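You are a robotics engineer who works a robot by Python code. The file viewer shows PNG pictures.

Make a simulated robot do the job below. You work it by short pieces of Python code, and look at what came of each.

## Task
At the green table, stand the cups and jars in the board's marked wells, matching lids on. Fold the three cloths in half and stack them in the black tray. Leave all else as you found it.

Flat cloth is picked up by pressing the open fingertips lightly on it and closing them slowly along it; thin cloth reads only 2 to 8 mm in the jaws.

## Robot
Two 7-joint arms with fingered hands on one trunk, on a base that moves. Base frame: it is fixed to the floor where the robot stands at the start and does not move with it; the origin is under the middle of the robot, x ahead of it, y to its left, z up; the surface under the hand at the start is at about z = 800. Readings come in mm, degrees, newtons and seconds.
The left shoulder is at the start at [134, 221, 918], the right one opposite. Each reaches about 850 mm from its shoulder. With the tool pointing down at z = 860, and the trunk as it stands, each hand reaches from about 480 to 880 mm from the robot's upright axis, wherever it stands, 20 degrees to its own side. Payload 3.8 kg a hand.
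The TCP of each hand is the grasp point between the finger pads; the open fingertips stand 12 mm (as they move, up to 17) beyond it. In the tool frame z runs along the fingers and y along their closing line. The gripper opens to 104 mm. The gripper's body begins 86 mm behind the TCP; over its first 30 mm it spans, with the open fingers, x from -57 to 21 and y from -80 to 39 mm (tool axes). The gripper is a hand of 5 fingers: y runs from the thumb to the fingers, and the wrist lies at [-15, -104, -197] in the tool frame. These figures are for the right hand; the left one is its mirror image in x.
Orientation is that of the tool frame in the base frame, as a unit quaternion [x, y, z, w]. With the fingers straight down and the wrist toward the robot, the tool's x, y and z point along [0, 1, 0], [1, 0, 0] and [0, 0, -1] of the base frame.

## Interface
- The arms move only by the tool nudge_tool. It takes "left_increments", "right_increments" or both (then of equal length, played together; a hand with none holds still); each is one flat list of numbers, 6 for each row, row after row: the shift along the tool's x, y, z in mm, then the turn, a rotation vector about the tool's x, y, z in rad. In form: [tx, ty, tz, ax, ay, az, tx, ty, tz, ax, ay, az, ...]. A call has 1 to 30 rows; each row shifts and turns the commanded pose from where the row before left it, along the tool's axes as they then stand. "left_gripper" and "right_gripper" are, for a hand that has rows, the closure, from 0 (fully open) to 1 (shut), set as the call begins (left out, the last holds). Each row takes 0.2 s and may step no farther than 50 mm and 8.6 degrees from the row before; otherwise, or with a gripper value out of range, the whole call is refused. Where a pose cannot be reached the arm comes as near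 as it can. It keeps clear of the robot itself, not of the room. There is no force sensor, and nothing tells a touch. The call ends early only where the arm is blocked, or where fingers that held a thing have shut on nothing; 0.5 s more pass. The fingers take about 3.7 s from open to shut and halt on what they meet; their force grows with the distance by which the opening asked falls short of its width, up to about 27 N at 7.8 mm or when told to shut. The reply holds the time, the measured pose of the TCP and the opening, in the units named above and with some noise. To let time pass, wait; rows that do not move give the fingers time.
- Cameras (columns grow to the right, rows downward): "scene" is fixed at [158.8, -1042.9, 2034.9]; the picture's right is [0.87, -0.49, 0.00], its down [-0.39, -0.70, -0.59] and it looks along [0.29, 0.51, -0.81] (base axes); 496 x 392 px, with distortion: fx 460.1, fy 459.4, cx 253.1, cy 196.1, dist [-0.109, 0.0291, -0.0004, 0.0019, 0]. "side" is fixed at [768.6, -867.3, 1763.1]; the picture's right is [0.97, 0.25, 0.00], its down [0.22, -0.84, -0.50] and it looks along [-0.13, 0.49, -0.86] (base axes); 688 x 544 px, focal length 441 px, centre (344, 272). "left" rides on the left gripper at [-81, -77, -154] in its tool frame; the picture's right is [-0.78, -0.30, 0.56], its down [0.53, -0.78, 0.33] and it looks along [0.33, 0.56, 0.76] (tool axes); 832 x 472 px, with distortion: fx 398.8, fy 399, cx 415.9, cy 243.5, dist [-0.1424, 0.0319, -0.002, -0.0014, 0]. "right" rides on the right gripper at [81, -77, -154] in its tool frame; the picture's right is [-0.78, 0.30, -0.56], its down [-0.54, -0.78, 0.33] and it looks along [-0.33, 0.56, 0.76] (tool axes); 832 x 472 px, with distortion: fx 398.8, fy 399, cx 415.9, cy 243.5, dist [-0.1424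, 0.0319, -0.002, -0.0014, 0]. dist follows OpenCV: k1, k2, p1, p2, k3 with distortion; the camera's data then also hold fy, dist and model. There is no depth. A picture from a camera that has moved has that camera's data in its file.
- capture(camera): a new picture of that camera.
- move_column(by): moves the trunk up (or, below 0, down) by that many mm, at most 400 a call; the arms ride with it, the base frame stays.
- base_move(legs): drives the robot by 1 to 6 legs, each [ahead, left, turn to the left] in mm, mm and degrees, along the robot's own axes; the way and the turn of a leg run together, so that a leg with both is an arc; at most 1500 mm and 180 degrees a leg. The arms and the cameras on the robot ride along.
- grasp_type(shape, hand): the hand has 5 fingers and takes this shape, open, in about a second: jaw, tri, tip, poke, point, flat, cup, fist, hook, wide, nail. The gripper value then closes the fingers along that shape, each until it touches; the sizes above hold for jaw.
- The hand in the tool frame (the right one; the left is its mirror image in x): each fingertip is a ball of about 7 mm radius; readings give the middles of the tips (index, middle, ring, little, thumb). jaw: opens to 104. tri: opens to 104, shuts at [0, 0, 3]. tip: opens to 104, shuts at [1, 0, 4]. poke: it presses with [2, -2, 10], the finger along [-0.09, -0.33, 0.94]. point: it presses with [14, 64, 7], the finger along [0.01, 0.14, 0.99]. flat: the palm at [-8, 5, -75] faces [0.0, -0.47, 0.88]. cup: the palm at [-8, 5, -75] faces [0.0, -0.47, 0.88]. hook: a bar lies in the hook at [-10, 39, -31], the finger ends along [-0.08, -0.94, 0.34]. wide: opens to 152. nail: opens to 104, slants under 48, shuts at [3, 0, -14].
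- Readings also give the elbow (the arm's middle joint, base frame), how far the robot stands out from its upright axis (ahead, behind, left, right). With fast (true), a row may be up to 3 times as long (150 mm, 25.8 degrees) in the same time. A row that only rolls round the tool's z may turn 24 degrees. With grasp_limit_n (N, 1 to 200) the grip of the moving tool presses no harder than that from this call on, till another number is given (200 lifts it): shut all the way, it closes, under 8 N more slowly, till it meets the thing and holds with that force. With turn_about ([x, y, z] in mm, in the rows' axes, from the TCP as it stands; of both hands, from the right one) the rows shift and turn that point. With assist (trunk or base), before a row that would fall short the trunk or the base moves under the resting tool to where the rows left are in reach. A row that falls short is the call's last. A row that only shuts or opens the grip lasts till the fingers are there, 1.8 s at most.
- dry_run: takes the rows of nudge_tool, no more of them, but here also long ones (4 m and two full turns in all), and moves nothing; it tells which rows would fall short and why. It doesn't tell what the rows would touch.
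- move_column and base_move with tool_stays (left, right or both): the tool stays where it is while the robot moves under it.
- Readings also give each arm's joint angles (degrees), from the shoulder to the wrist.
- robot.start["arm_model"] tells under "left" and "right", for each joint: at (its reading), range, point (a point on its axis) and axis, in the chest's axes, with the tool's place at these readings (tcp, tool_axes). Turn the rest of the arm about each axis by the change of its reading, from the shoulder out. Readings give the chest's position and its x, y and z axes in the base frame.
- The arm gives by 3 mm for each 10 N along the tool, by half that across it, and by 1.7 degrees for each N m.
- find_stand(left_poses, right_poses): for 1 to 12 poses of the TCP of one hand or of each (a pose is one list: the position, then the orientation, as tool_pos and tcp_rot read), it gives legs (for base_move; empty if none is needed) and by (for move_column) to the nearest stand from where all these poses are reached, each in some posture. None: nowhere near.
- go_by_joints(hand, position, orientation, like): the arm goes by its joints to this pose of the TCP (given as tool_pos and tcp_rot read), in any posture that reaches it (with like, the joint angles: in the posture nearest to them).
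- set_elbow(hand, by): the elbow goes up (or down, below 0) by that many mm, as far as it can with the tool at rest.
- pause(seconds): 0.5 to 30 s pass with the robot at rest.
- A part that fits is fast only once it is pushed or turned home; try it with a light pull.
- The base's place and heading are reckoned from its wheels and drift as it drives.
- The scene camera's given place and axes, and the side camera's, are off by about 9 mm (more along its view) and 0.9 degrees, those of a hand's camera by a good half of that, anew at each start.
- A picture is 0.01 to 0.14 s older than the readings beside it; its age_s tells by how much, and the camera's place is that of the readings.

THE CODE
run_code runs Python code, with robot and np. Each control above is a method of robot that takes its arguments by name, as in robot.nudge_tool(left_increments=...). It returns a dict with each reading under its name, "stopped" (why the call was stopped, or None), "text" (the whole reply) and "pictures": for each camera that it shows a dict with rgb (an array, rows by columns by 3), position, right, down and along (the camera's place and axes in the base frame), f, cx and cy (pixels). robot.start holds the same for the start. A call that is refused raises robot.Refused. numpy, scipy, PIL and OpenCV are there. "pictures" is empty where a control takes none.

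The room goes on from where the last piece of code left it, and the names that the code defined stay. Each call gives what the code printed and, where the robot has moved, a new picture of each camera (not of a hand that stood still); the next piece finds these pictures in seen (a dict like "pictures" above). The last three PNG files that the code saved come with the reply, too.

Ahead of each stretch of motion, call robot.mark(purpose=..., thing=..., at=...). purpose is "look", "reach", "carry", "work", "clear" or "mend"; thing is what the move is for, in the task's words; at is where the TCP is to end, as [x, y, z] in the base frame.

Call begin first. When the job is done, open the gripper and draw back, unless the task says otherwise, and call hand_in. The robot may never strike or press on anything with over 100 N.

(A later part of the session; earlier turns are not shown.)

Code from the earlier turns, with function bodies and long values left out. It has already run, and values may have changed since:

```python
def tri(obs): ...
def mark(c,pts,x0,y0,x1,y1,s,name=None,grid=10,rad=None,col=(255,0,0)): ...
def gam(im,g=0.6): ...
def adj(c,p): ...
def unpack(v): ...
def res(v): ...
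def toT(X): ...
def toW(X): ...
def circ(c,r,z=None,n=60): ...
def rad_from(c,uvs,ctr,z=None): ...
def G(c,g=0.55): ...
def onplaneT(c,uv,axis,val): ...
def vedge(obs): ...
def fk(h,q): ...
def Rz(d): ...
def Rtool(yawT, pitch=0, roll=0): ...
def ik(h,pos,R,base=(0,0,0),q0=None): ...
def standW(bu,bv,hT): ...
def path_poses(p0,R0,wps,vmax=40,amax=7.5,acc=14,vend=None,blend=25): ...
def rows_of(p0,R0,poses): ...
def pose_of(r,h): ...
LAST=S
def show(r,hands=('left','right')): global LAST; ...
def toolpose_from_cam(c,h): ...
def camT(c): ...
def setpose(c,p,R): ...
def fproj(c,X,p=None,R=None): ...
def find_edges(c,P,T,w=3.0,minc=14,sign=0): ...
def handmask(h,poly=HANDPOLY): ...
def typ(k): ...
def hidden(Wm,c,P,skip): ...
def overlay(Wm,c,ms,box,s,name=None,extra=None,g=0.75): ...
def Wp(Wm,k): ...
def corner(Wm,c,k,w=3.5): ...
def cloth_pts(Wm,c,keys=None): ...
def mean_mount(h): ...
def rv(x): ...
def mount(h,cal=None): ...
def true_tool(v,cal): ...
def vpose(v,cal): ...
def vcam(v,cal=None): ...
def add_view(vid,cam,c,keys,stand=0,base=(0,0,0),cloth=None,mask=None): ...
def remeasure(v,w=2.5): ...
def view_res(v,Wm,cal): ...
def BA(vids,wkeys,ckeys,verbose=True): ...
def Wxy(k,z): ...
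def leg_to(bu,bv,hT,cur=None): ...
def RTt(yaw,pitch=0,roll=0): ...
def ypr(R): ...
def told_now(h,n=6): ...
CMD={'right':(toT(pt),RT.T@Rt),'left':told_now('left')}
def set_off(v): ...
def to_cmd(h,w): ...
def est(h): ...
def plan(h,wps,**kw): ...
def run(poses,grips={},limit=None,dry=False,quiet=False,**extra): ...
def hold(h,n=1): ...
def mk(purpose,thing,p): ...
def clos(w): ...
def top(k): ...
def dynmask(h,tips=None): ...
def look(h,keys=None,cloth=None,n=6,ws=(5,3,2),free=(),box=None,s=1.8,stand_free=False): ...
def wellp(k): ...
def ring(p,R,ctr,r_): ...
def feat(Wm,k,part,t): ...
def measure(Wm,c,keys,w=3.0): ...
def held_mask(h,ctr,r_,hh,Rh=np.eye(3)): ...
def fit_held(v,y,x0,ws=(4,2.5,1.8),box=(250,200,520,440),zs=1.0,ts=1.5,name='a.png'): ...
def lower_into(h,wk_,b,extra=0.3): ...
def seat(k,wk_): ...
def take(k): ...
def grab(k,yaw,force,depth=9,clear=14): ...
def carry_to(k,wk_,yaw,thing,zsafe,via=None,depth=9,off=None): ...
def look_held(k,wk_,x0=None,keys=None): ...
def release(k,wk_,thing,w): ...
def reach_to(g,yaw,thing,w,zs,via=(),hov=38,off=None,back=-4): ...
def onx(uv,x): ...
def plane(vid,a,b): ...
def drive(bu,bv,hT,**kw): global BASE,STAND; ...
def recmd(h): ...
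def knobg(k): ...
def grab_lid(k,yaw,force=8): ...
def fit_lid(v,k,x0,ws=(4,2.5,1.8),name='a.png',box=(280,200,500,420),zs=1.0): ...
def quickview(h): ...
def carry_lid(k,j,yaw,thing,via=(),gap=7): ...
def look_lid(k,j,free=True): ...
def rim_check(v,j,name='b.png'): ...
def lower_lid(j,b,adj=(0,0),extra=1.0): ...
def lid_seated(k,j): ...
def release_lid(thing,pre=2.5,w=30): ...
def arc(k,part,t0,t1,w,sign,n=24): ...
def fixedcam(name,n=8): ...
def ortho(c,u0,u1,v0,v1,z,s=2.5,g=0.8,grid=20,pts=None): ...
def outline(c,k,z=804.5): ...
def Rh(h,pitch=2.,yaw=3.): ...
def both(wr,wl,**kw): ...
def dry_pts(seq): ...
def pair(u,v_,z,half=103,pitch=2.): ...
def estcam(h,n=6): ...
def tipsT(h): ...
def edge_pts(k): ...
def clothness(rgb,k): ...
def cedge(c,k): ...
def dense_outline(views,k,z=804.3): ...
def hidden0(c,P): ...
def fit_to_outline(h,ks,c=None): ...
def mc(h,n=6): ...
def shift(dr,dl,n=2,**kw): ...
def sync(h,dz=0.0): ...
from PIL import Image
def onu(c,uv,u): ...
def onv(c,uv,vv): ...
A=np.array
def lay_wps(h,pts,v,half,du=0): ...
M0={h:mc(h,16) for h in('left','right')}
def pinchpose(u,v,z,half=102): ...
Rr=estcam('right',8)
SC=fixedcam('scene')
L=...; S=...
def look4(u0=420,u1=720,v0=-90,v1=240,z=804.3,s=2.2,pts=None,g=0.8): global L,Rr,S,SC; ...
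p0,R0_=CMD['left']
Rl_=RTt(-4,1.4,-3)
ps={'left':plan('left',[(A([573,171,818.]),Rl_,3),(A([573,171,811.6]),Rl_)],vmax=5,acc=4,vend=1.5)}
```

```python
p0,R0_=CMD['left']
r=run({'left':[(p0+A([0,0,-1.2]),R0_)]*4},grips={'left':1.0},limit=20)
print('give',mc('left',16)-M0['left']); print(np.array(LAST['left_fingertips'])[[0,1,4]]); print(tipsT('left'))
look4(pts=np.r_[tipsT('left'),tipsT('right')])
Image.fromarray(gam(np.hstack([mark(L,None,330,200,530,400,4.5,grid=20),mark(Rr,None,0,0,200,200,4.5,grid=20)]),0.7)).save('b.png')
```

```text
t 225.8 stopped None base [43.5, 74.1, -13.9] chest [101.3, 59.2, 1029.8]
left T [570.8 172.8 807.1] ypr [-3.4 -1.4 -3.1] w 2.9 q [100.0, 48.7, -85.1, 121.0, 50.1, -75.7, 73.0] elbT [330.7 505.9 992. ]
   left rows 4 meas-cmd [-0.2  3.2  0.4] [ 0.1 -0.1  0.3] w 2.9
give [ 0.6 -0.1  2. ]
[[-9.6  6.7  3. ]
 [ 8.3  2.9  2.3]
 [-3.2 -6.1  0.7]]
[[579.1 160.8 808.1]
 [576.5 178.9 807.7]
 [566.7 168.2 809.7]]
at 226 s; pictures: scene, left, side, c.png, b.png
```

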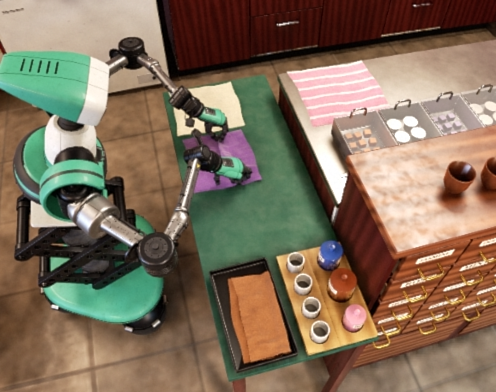

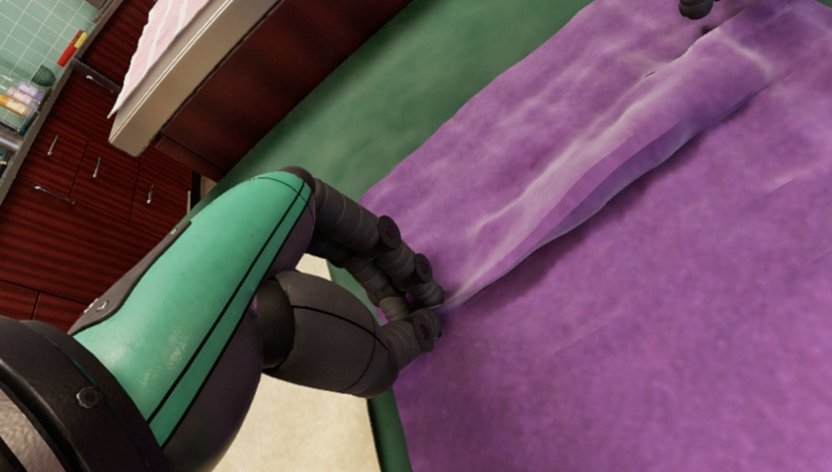

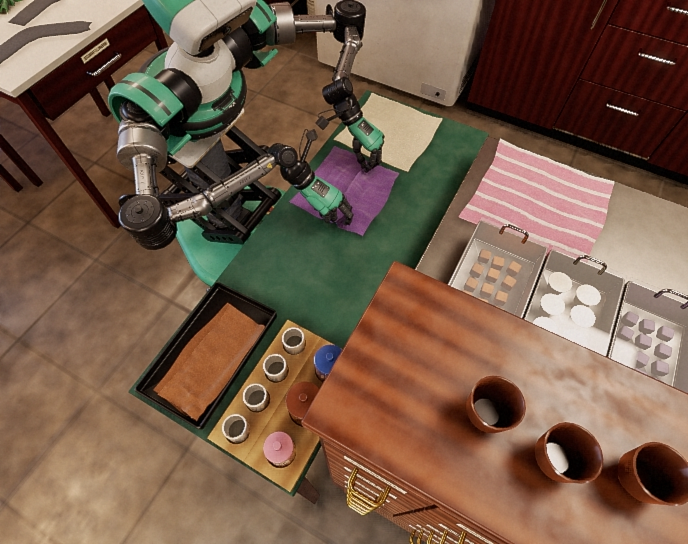

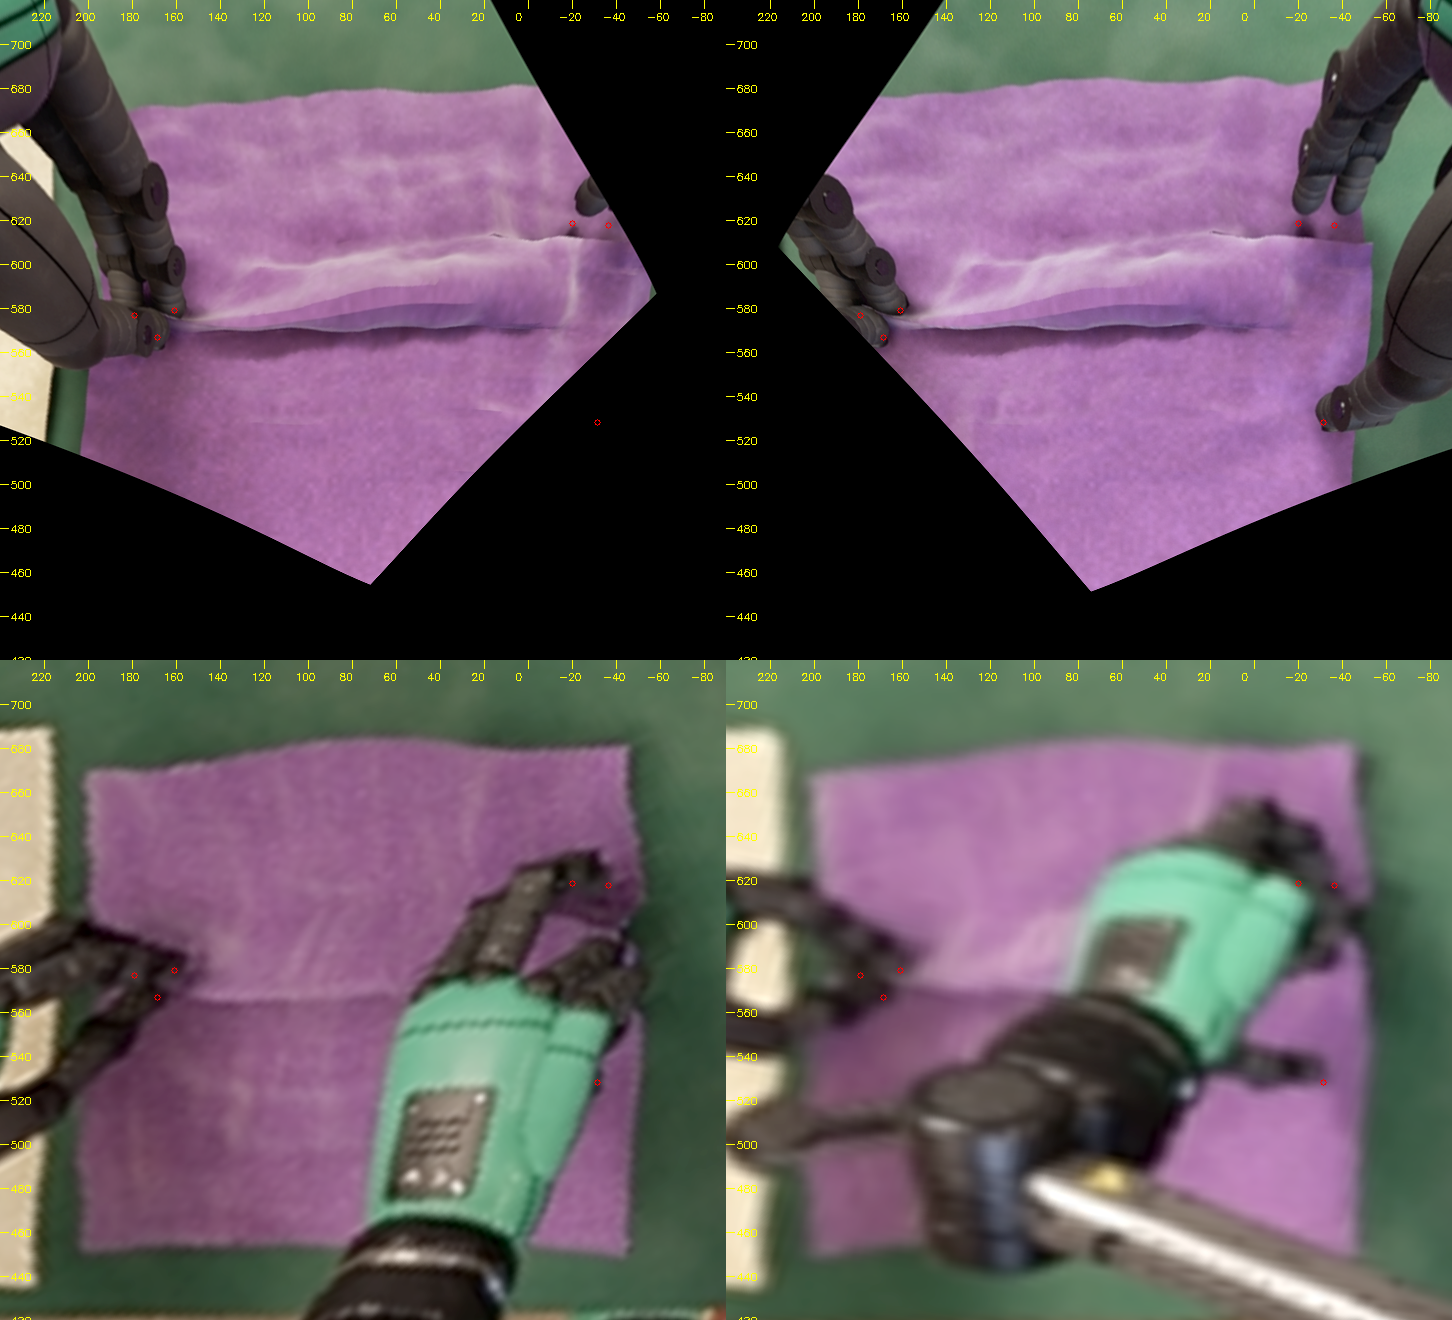

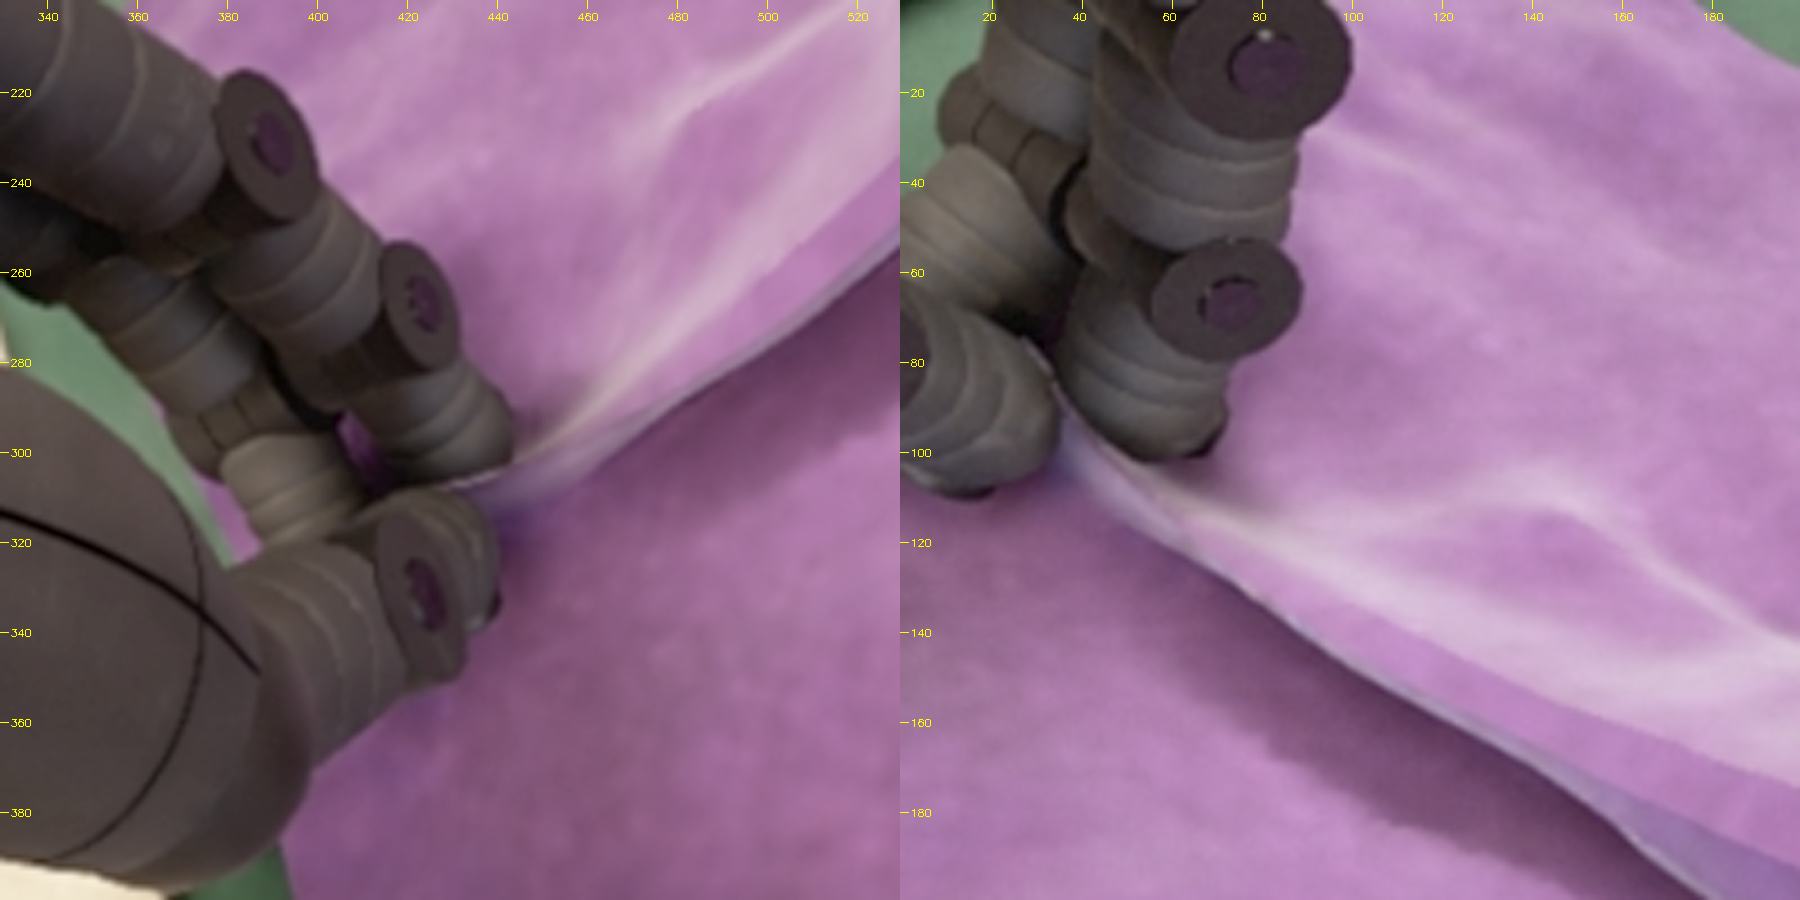

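```python
p0,R0_=CMD['left']
r=run({'left':[(p0+A([0,0,z]),R0_) for z in(4,10,17,24,29,31)]})
print(np.array(LAST['left_fingertips'])[[0,1,4]]); print(tipsT('left'))
look4(pts=np.r_[tipsT('left'),tipsT('right')]); Image.fromarray(Rr['rgb']).save('r.png')
```

```text
t 227.4 stopped None base [43.5, 74.1, -13.9] chest [101.6, 59.0, 1029.4]
left T [569.8 172.5 836.7] ypr [-3.4 -1.1 -3. ] w 0.2 q [103.9, 48.6, -83.7, 121.0, 55.0, -78.0, 71.7] elbT [ 331.9  505.4 1007.1]
   left rows 6 meas-cmd [-1.2  2.8 -1. ] [0.2 0.3 0.3] w 0.2
[[-9.3  6.7  4.1]
 [ 8.9  1.9  2.6]
 [-2.1 -4.8  1.7]]
[[579.1 161.  838. ]
 [575.6 179.6 838.4]
 [568.1 169.2 839.7]]
at 227 s; pictures: scene, left, side, c.png, r.png
```

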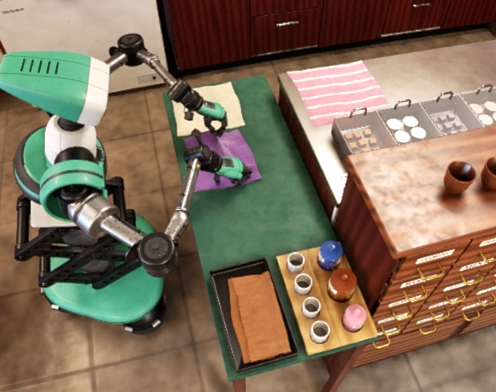

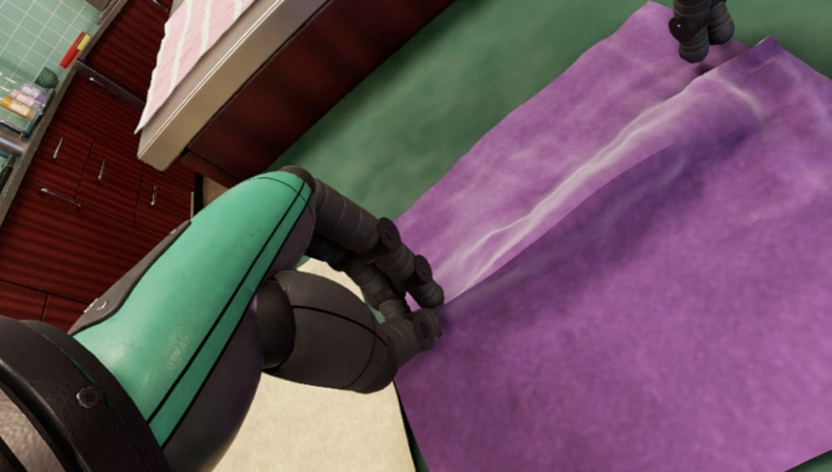

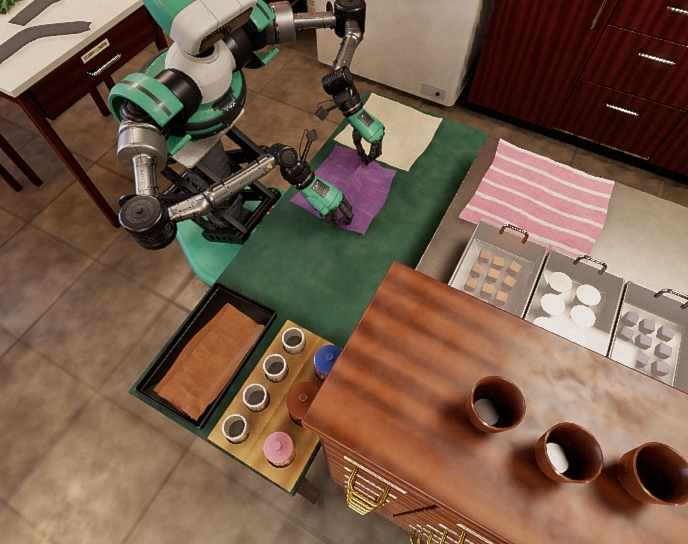

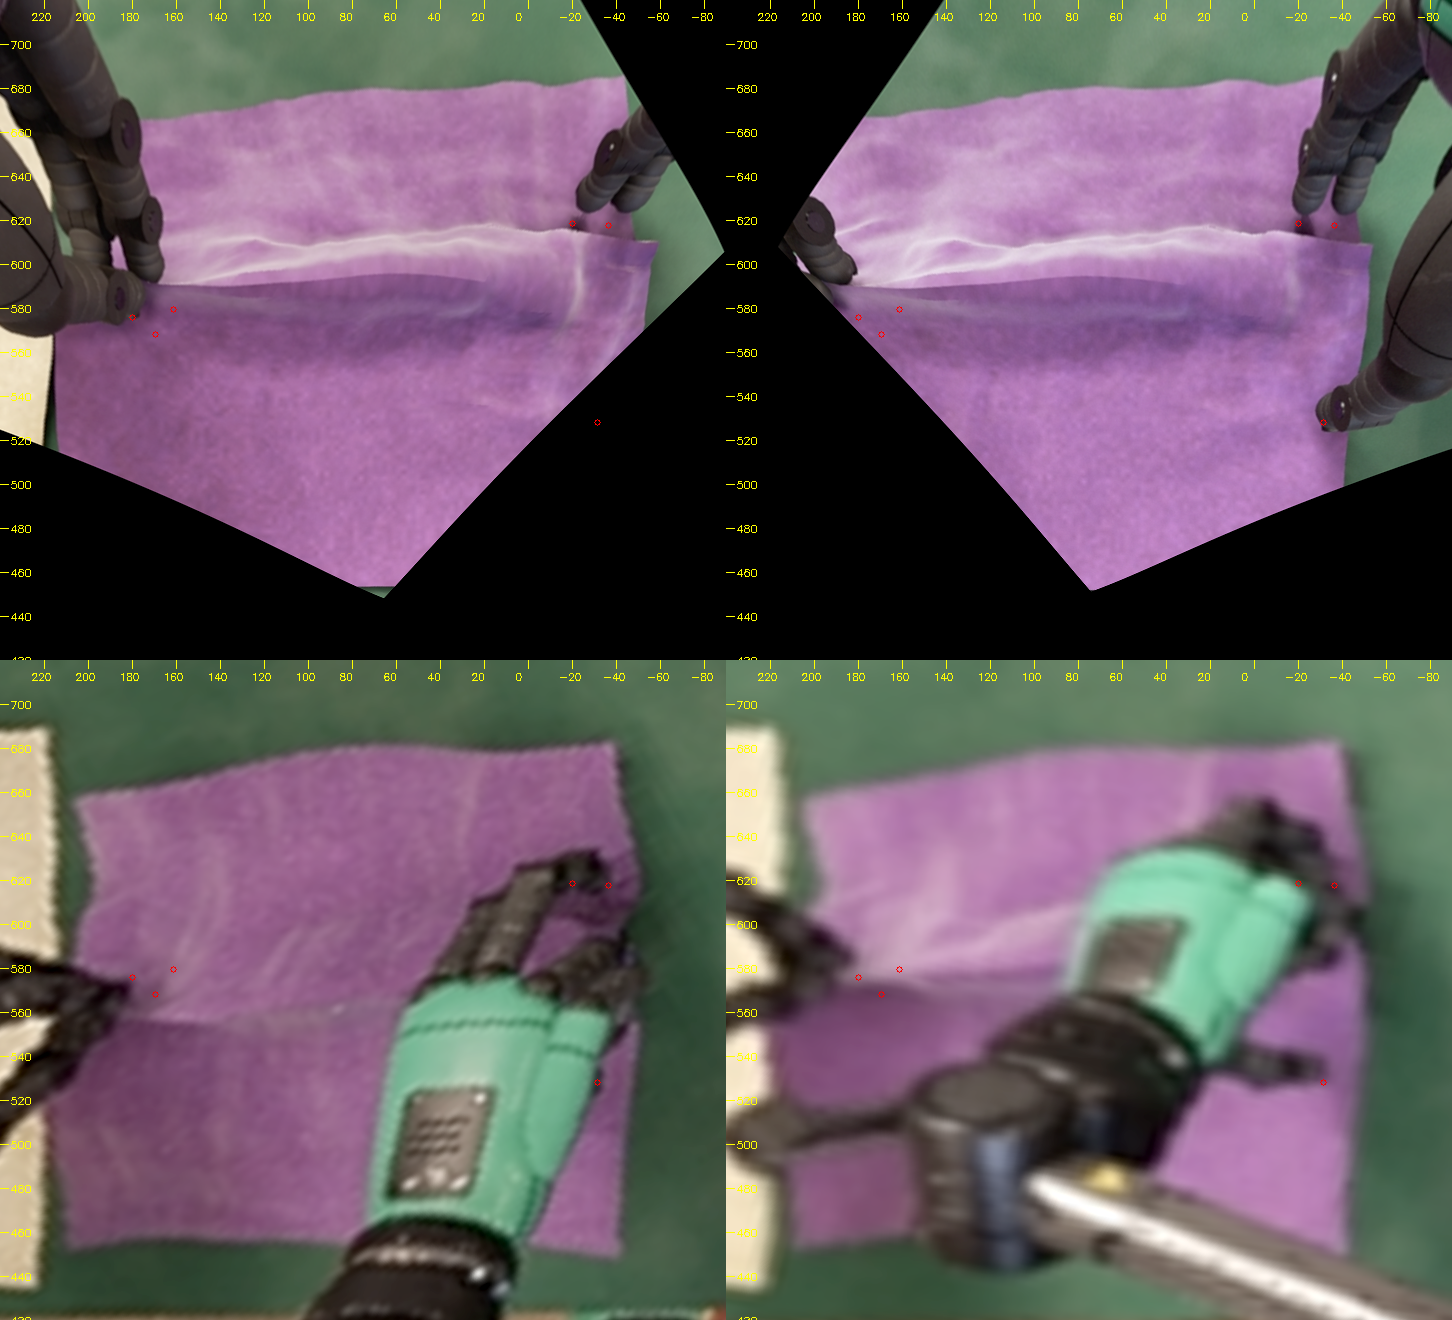

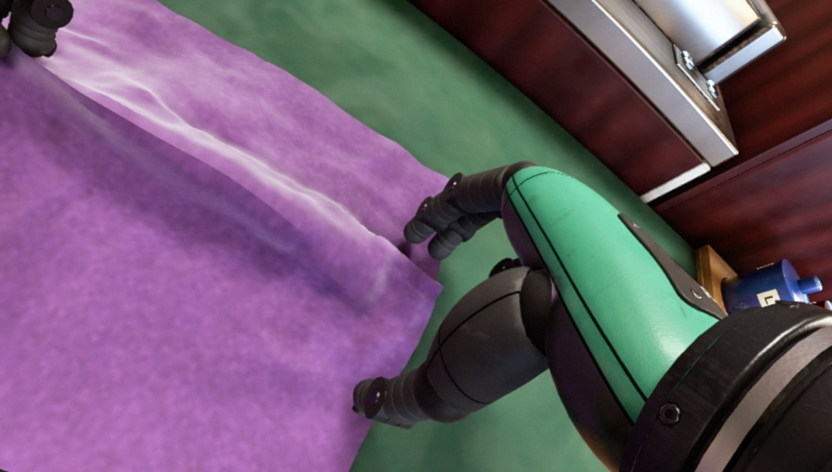

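```python
Rr_=RTt(4,1.4,3)
ps={'right':plan('right',[(A([584,-28,843.]),Rr_,5),(A([585,-28,839.]),Rr_,3),(A([577,-28,816.]),Rr_,2),(A([577,-28,813.6]),Rr_)],vmax=5,acc=4,vend=1.5)}
# go up first, then wait for the fingers to narrow
ps={'right':plan('right',[(A([576,-29,836.]),Rr_,4),(A([585,-28,842.]),Rr_)],vmax=5,acc=4)}
d=run(ps,dry=True)
r=run(ps,grips={'right':clos(30)},limit=200)
print(tipsT('right'),LAST['left_width'])
```

```text
5 rows; [('every row is in reach', '')]
t 228.9 stopped None base [43.5, 74.1, -13.9] chest [101.7, 59.1, 1029.4]
right T [593.  -27.2 844.5] ypr [ 4.  -1.5  2.8] w 30.4 q [101.4, 51.7, -79.7, 118.2, 55.9, -76.8, 65.6] elbT [ 329.4 -347.7 1001. ]
   right rows 5 meas-cmd [0.2 3.2 0.1] [-0.4  0.2  0.3] w 30.4
[[606.6 -18.5 838.6]
 [607.  -35.3 837.8]
 [562.2 -30.1 838.3]] 0.2
at 229 s; pictures: scene, right, side
```

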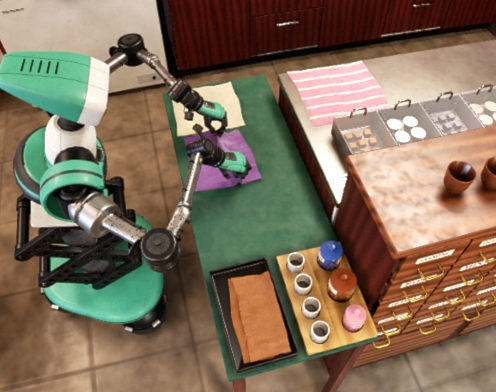

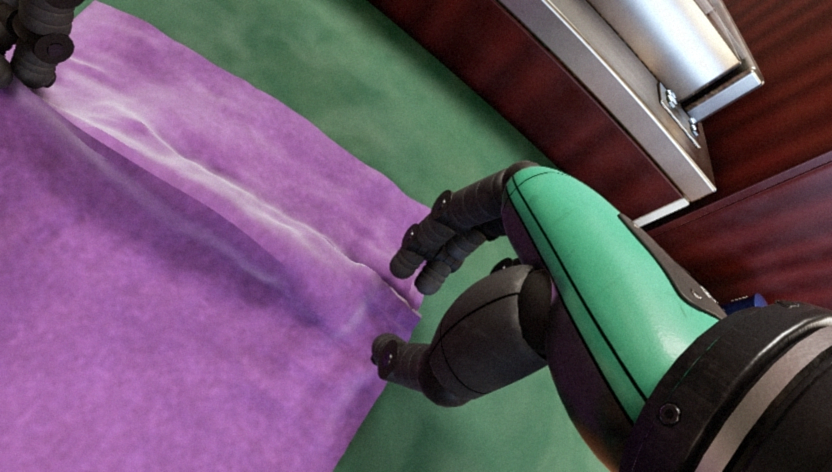

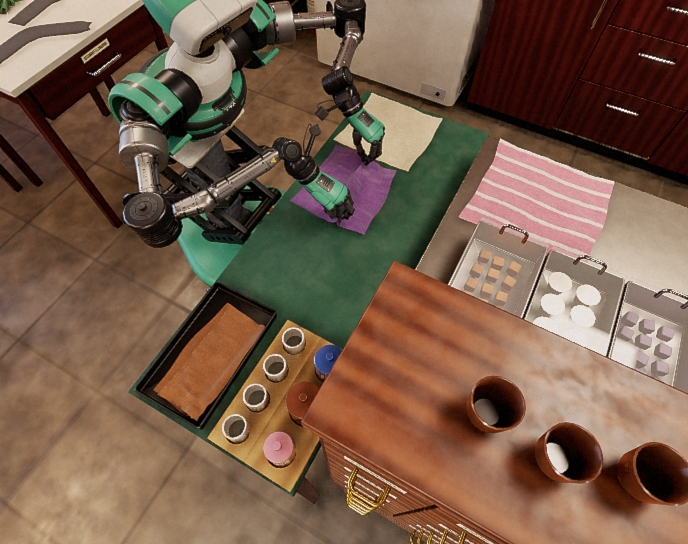

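```python
Rr0=Rr; Rr=estcam('right',6); L=estcam('left',6)
print(tri([(Rr0,A([442.5,286.5])),(Rr,A([421,316.5])),(L,A([775.,37.]))]))
im=[mark(Rr,None,300,220,460,380,5.5,grid=20),mark(L,None,660,0,820,160,5.5,grid=20)]
Image.fromarray(gam(np.hstack(im),0.7)).save('a.png')
```

```text
(array([598.8, -47. , 819.3]), [array([0.4, 0.5]), array([-1.1,  0.9]), array([-1.4, -1.2])])
at 229 s; pictures: a.png
```

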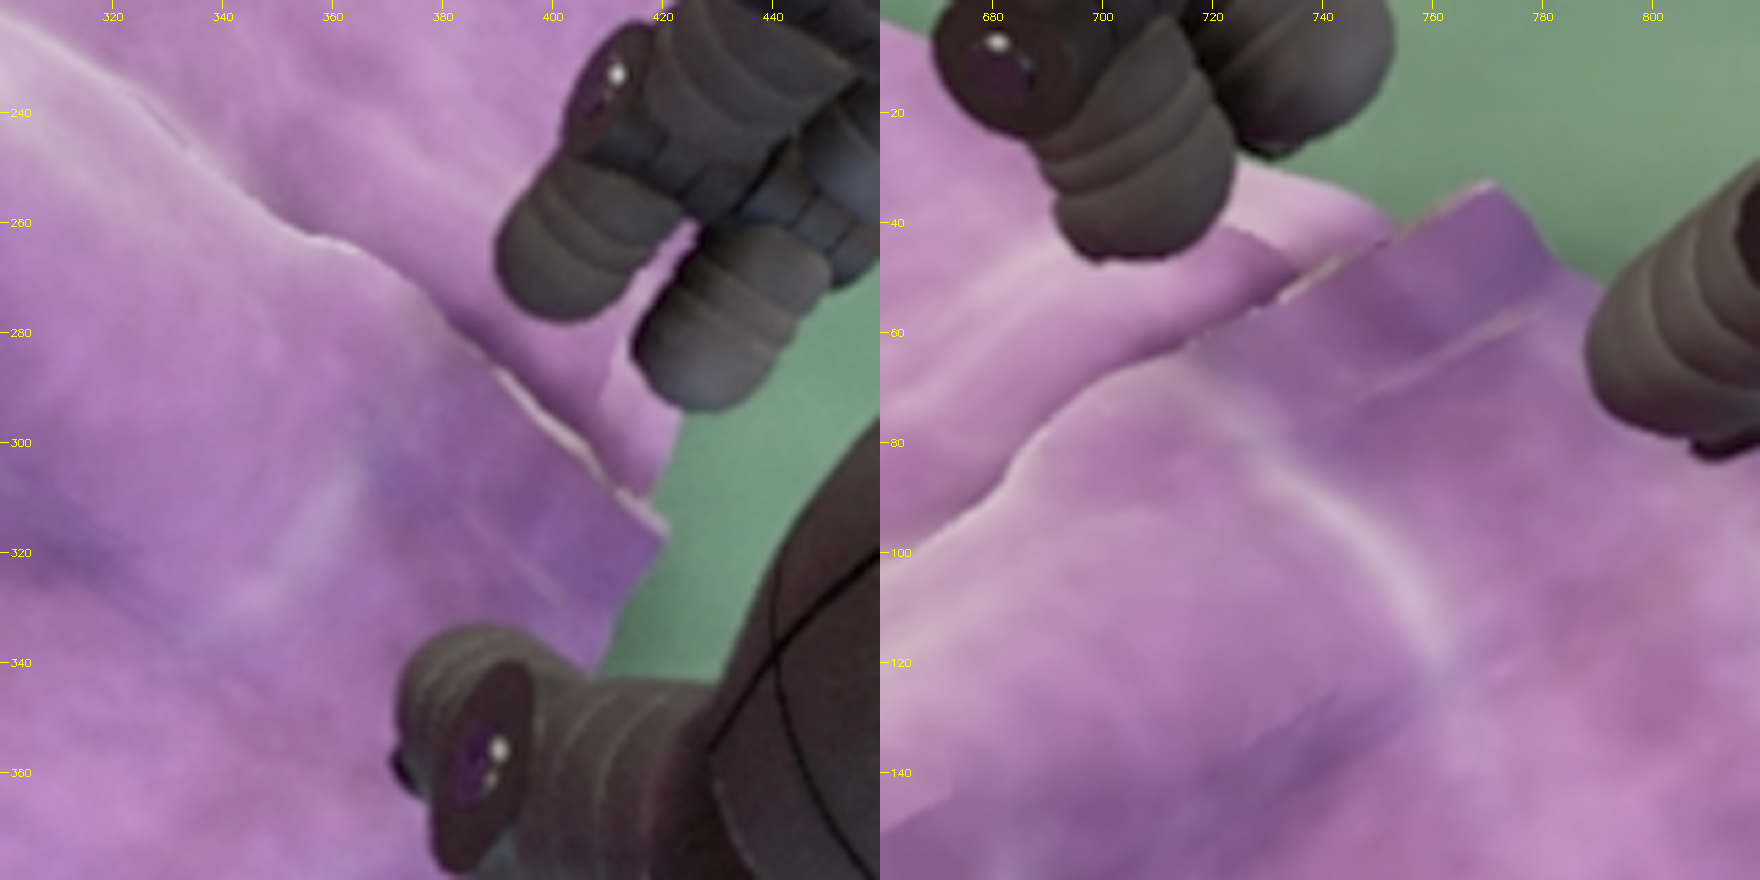

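```python
ps={'right':plan('right',[(A([582,-25,831.]),Rr_,4),(A([573,-25,817.]),Rr_,2),(A([573,-25,813.6]),Rr_)],vmax=5,acc=4,vend=1.5)}
d=run(ps,dry=True)
if 'every row' in d['text']:
    r=run(ps)
    print('give',mc('right',16)-M0['right']); print(np.array(LAST['right_fingertips'])[[0,1,4]]); print(tipsT('right'))
    look4(pts=np.r_[tipsT('left'),tipsT('right')])
    im=[mark(Rr,None,300,220,460,380,5.5,grid=20),mark(L,None,660,0,820,160,5.5,grid=20)]
    Image.fromarray(gam(np.hstack(im),0.7)).save('a.png')
```

```text
8 rows; [('every row is in reach', '')]
t 231.0 stopped None base [43.5, 74.1, -13.9] chest [101.2, 59.2, 1029.7]
right T [581.4 -24.5 818.3] ypr [ 4.1 -1.7  2.8] w 30.5 q [99.5, 52.6, -82.5, 120.9, 51.9, -75.1, 68.9] elbT [ 324.7 -349.8  993.9]
   right rows 8 meas-cmd [0.6 2.8 2.3] [-0.4 -0.   0.4] w 30.5
give [0.1 0.1 2. ]
[[  7.8  22.1   4.4]
 [ -8.5  23.    3.8]
 [ -0.7 -23.    3.1]]
[[594.6 -15.5 810.2]
 [596.6 -31.7 809.9]
 [550.2 -27.1 809.9]]
at 231 s; pictures: scene, right, side, c.png, a.png
```

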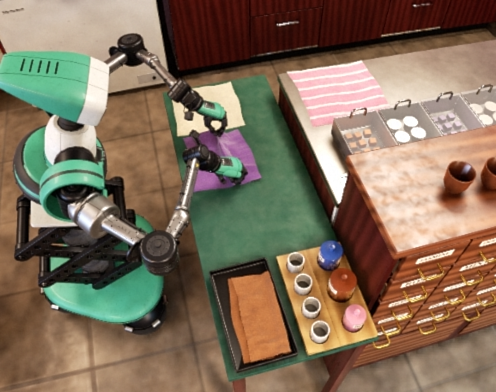

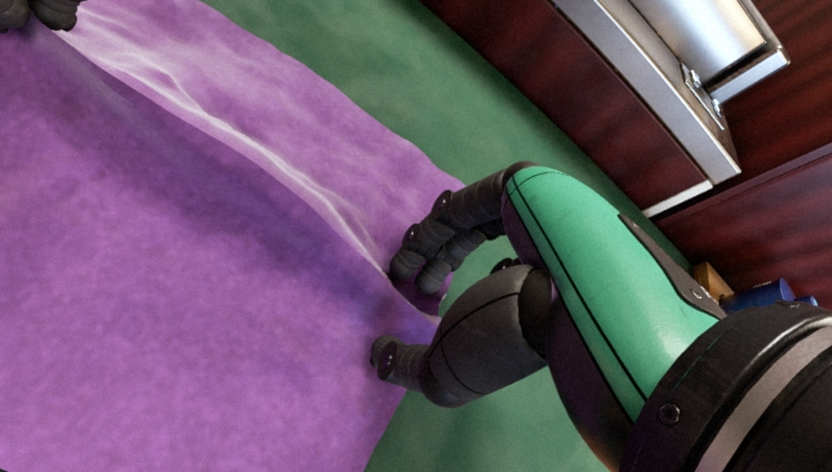

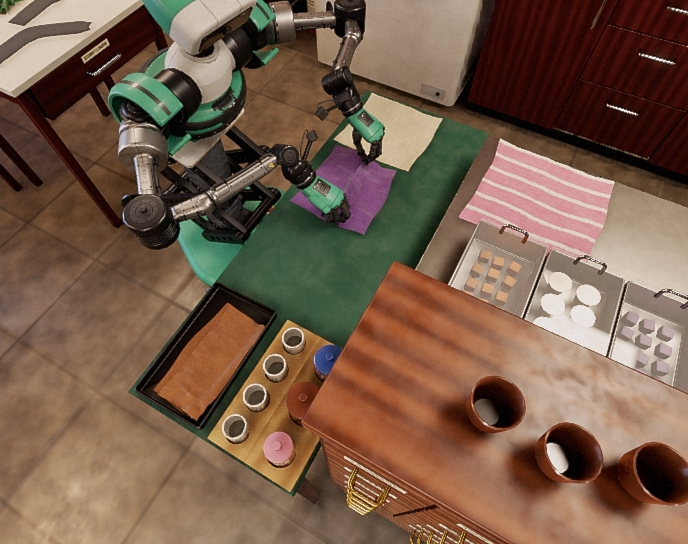

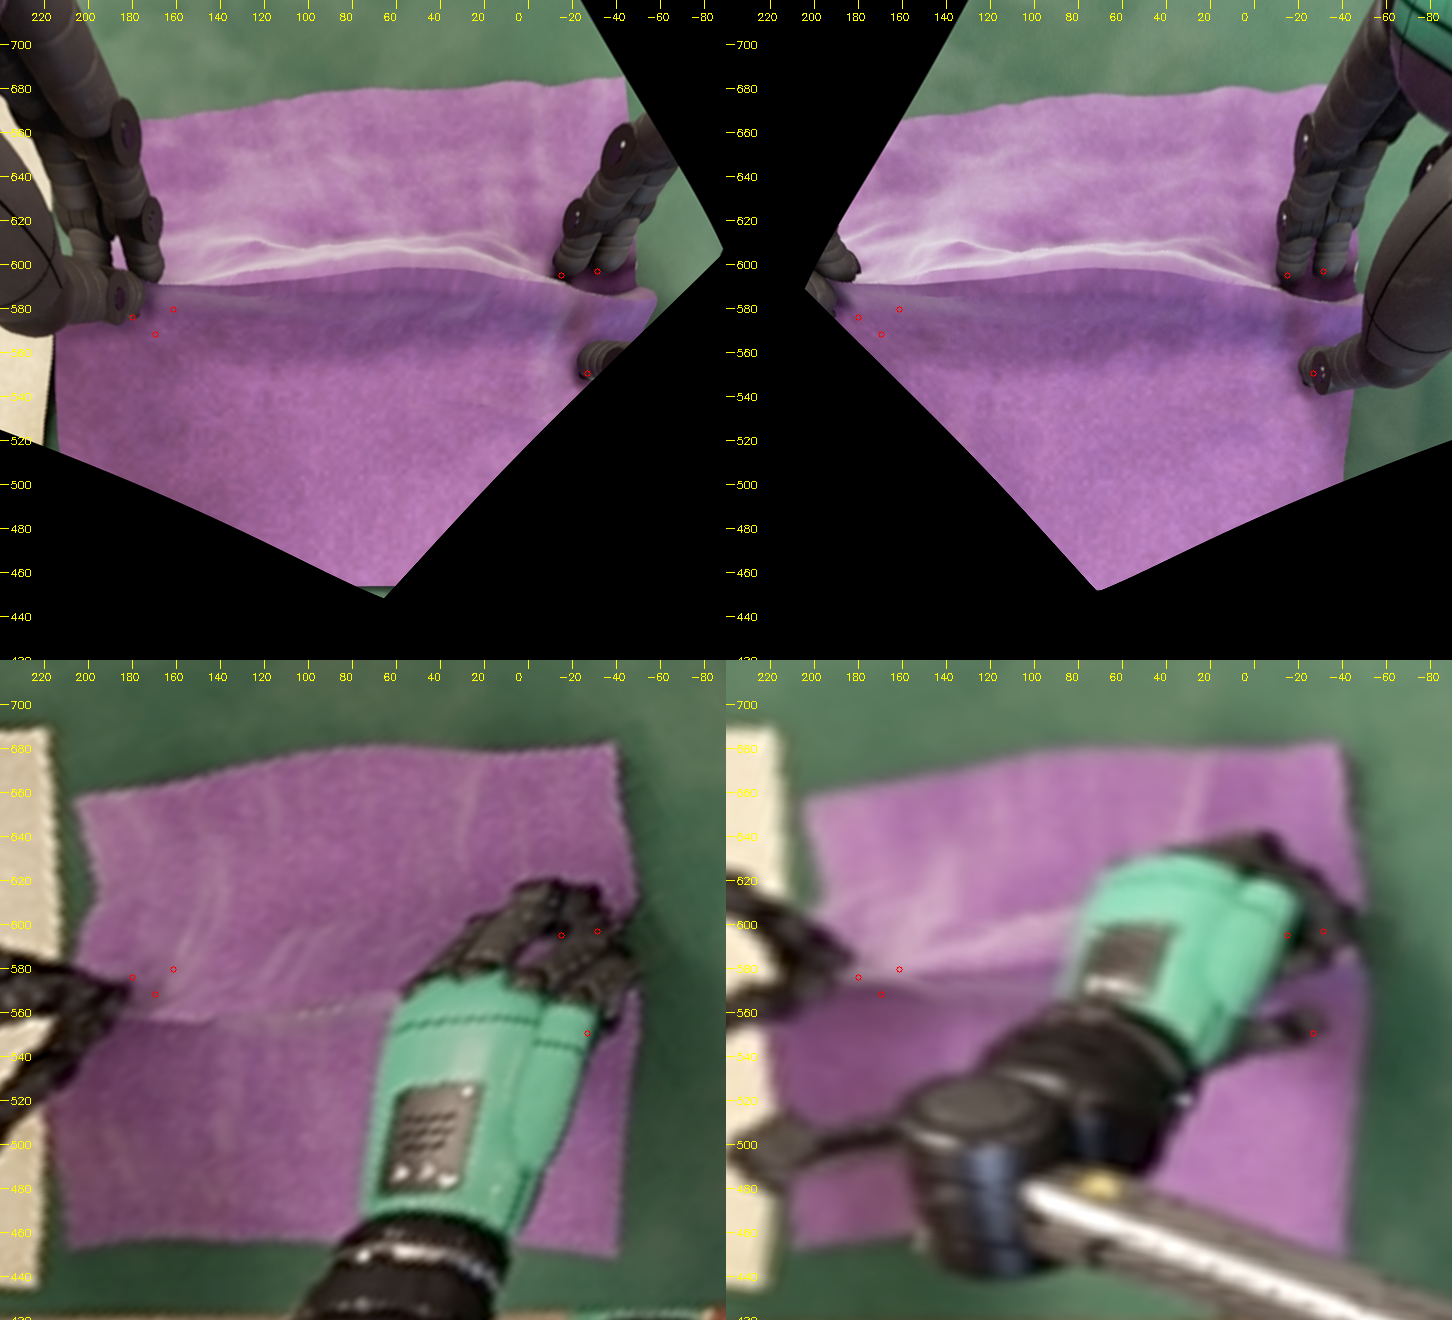

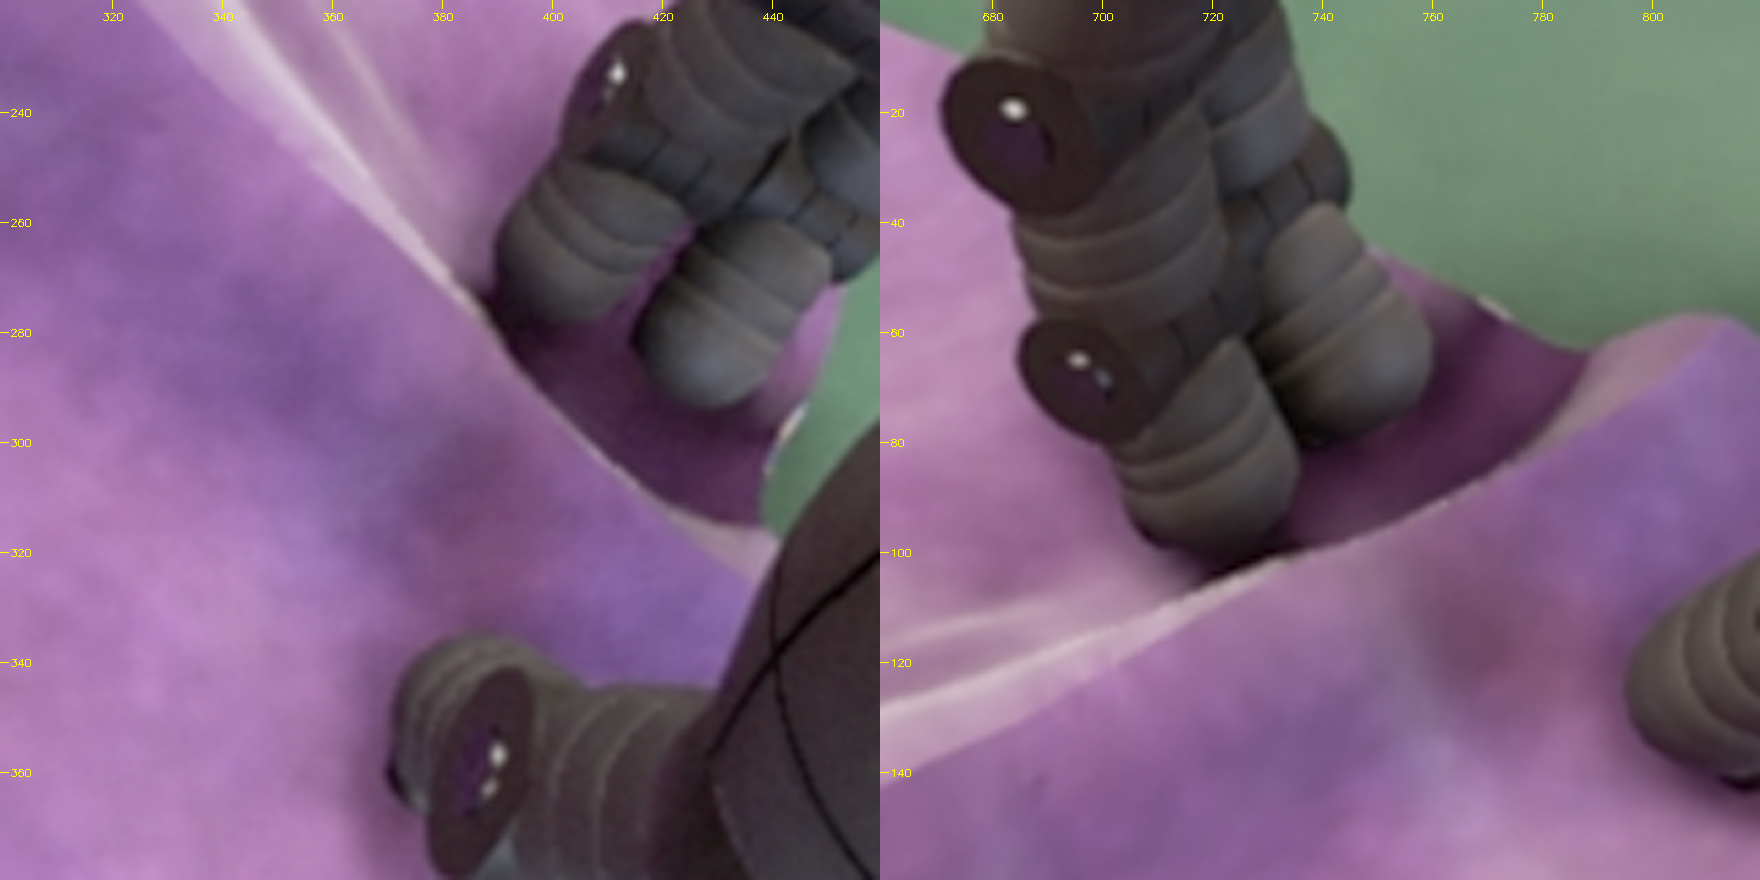

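```python
p0,R0_=CMD['right']
r=run({'right':[(p0+A([0.5*min(i+1,4),0,-0.3*min(i+1,4)]),R0_) for i in range(7)]},grips={'right':1.0},limit=20)
print('give',mc('right',16)-M0['right']); print(np.array(LAST['right_fingertips'])[[0,1,4]]); print(tipsT('right'),LAST['left_width'])
look4(pts=np.r_[tipsT('left'),tipsT('right')])
im=[mark(Rr,None,300,220,460,380,5.5,grid=20),mark(L,None,670,20,830,180,5.5,grid=20)]
Image.fromarray(gam(np.hstack(im),0.7)).save('a.png')
```

```text
t 234.2 stopped None base [43.5, 74.1, -13.9] chest [101.1, 59.2, 1029.6]
right T [582.2 -23.9 816.7] ypr [ 4.  -1.7  2.9] w 2.2 q [99.4, 52.4, -82.5, 120.6, 51.8, -74.8, 68.8] elbT [ 325.1 -349.6  992.9]
   right rows 7 meas-cmd [-0.5  3.5  1.9] [-0.3  0.   0.3] w 2.2
give [-0.8  0.6  1.8]
[[  8.2  -0.1   3.2]
 [-10.3   5.   -0.1]
 [ -2.   -6.6   0.9]]
[[574.4 -16.7 809.6]
 [580.7 -34.9 812.1]
 [568.6 -27.4 811.2]] 0.1
at 234 s; pictures: scene, right, side, c.png, a.png
```

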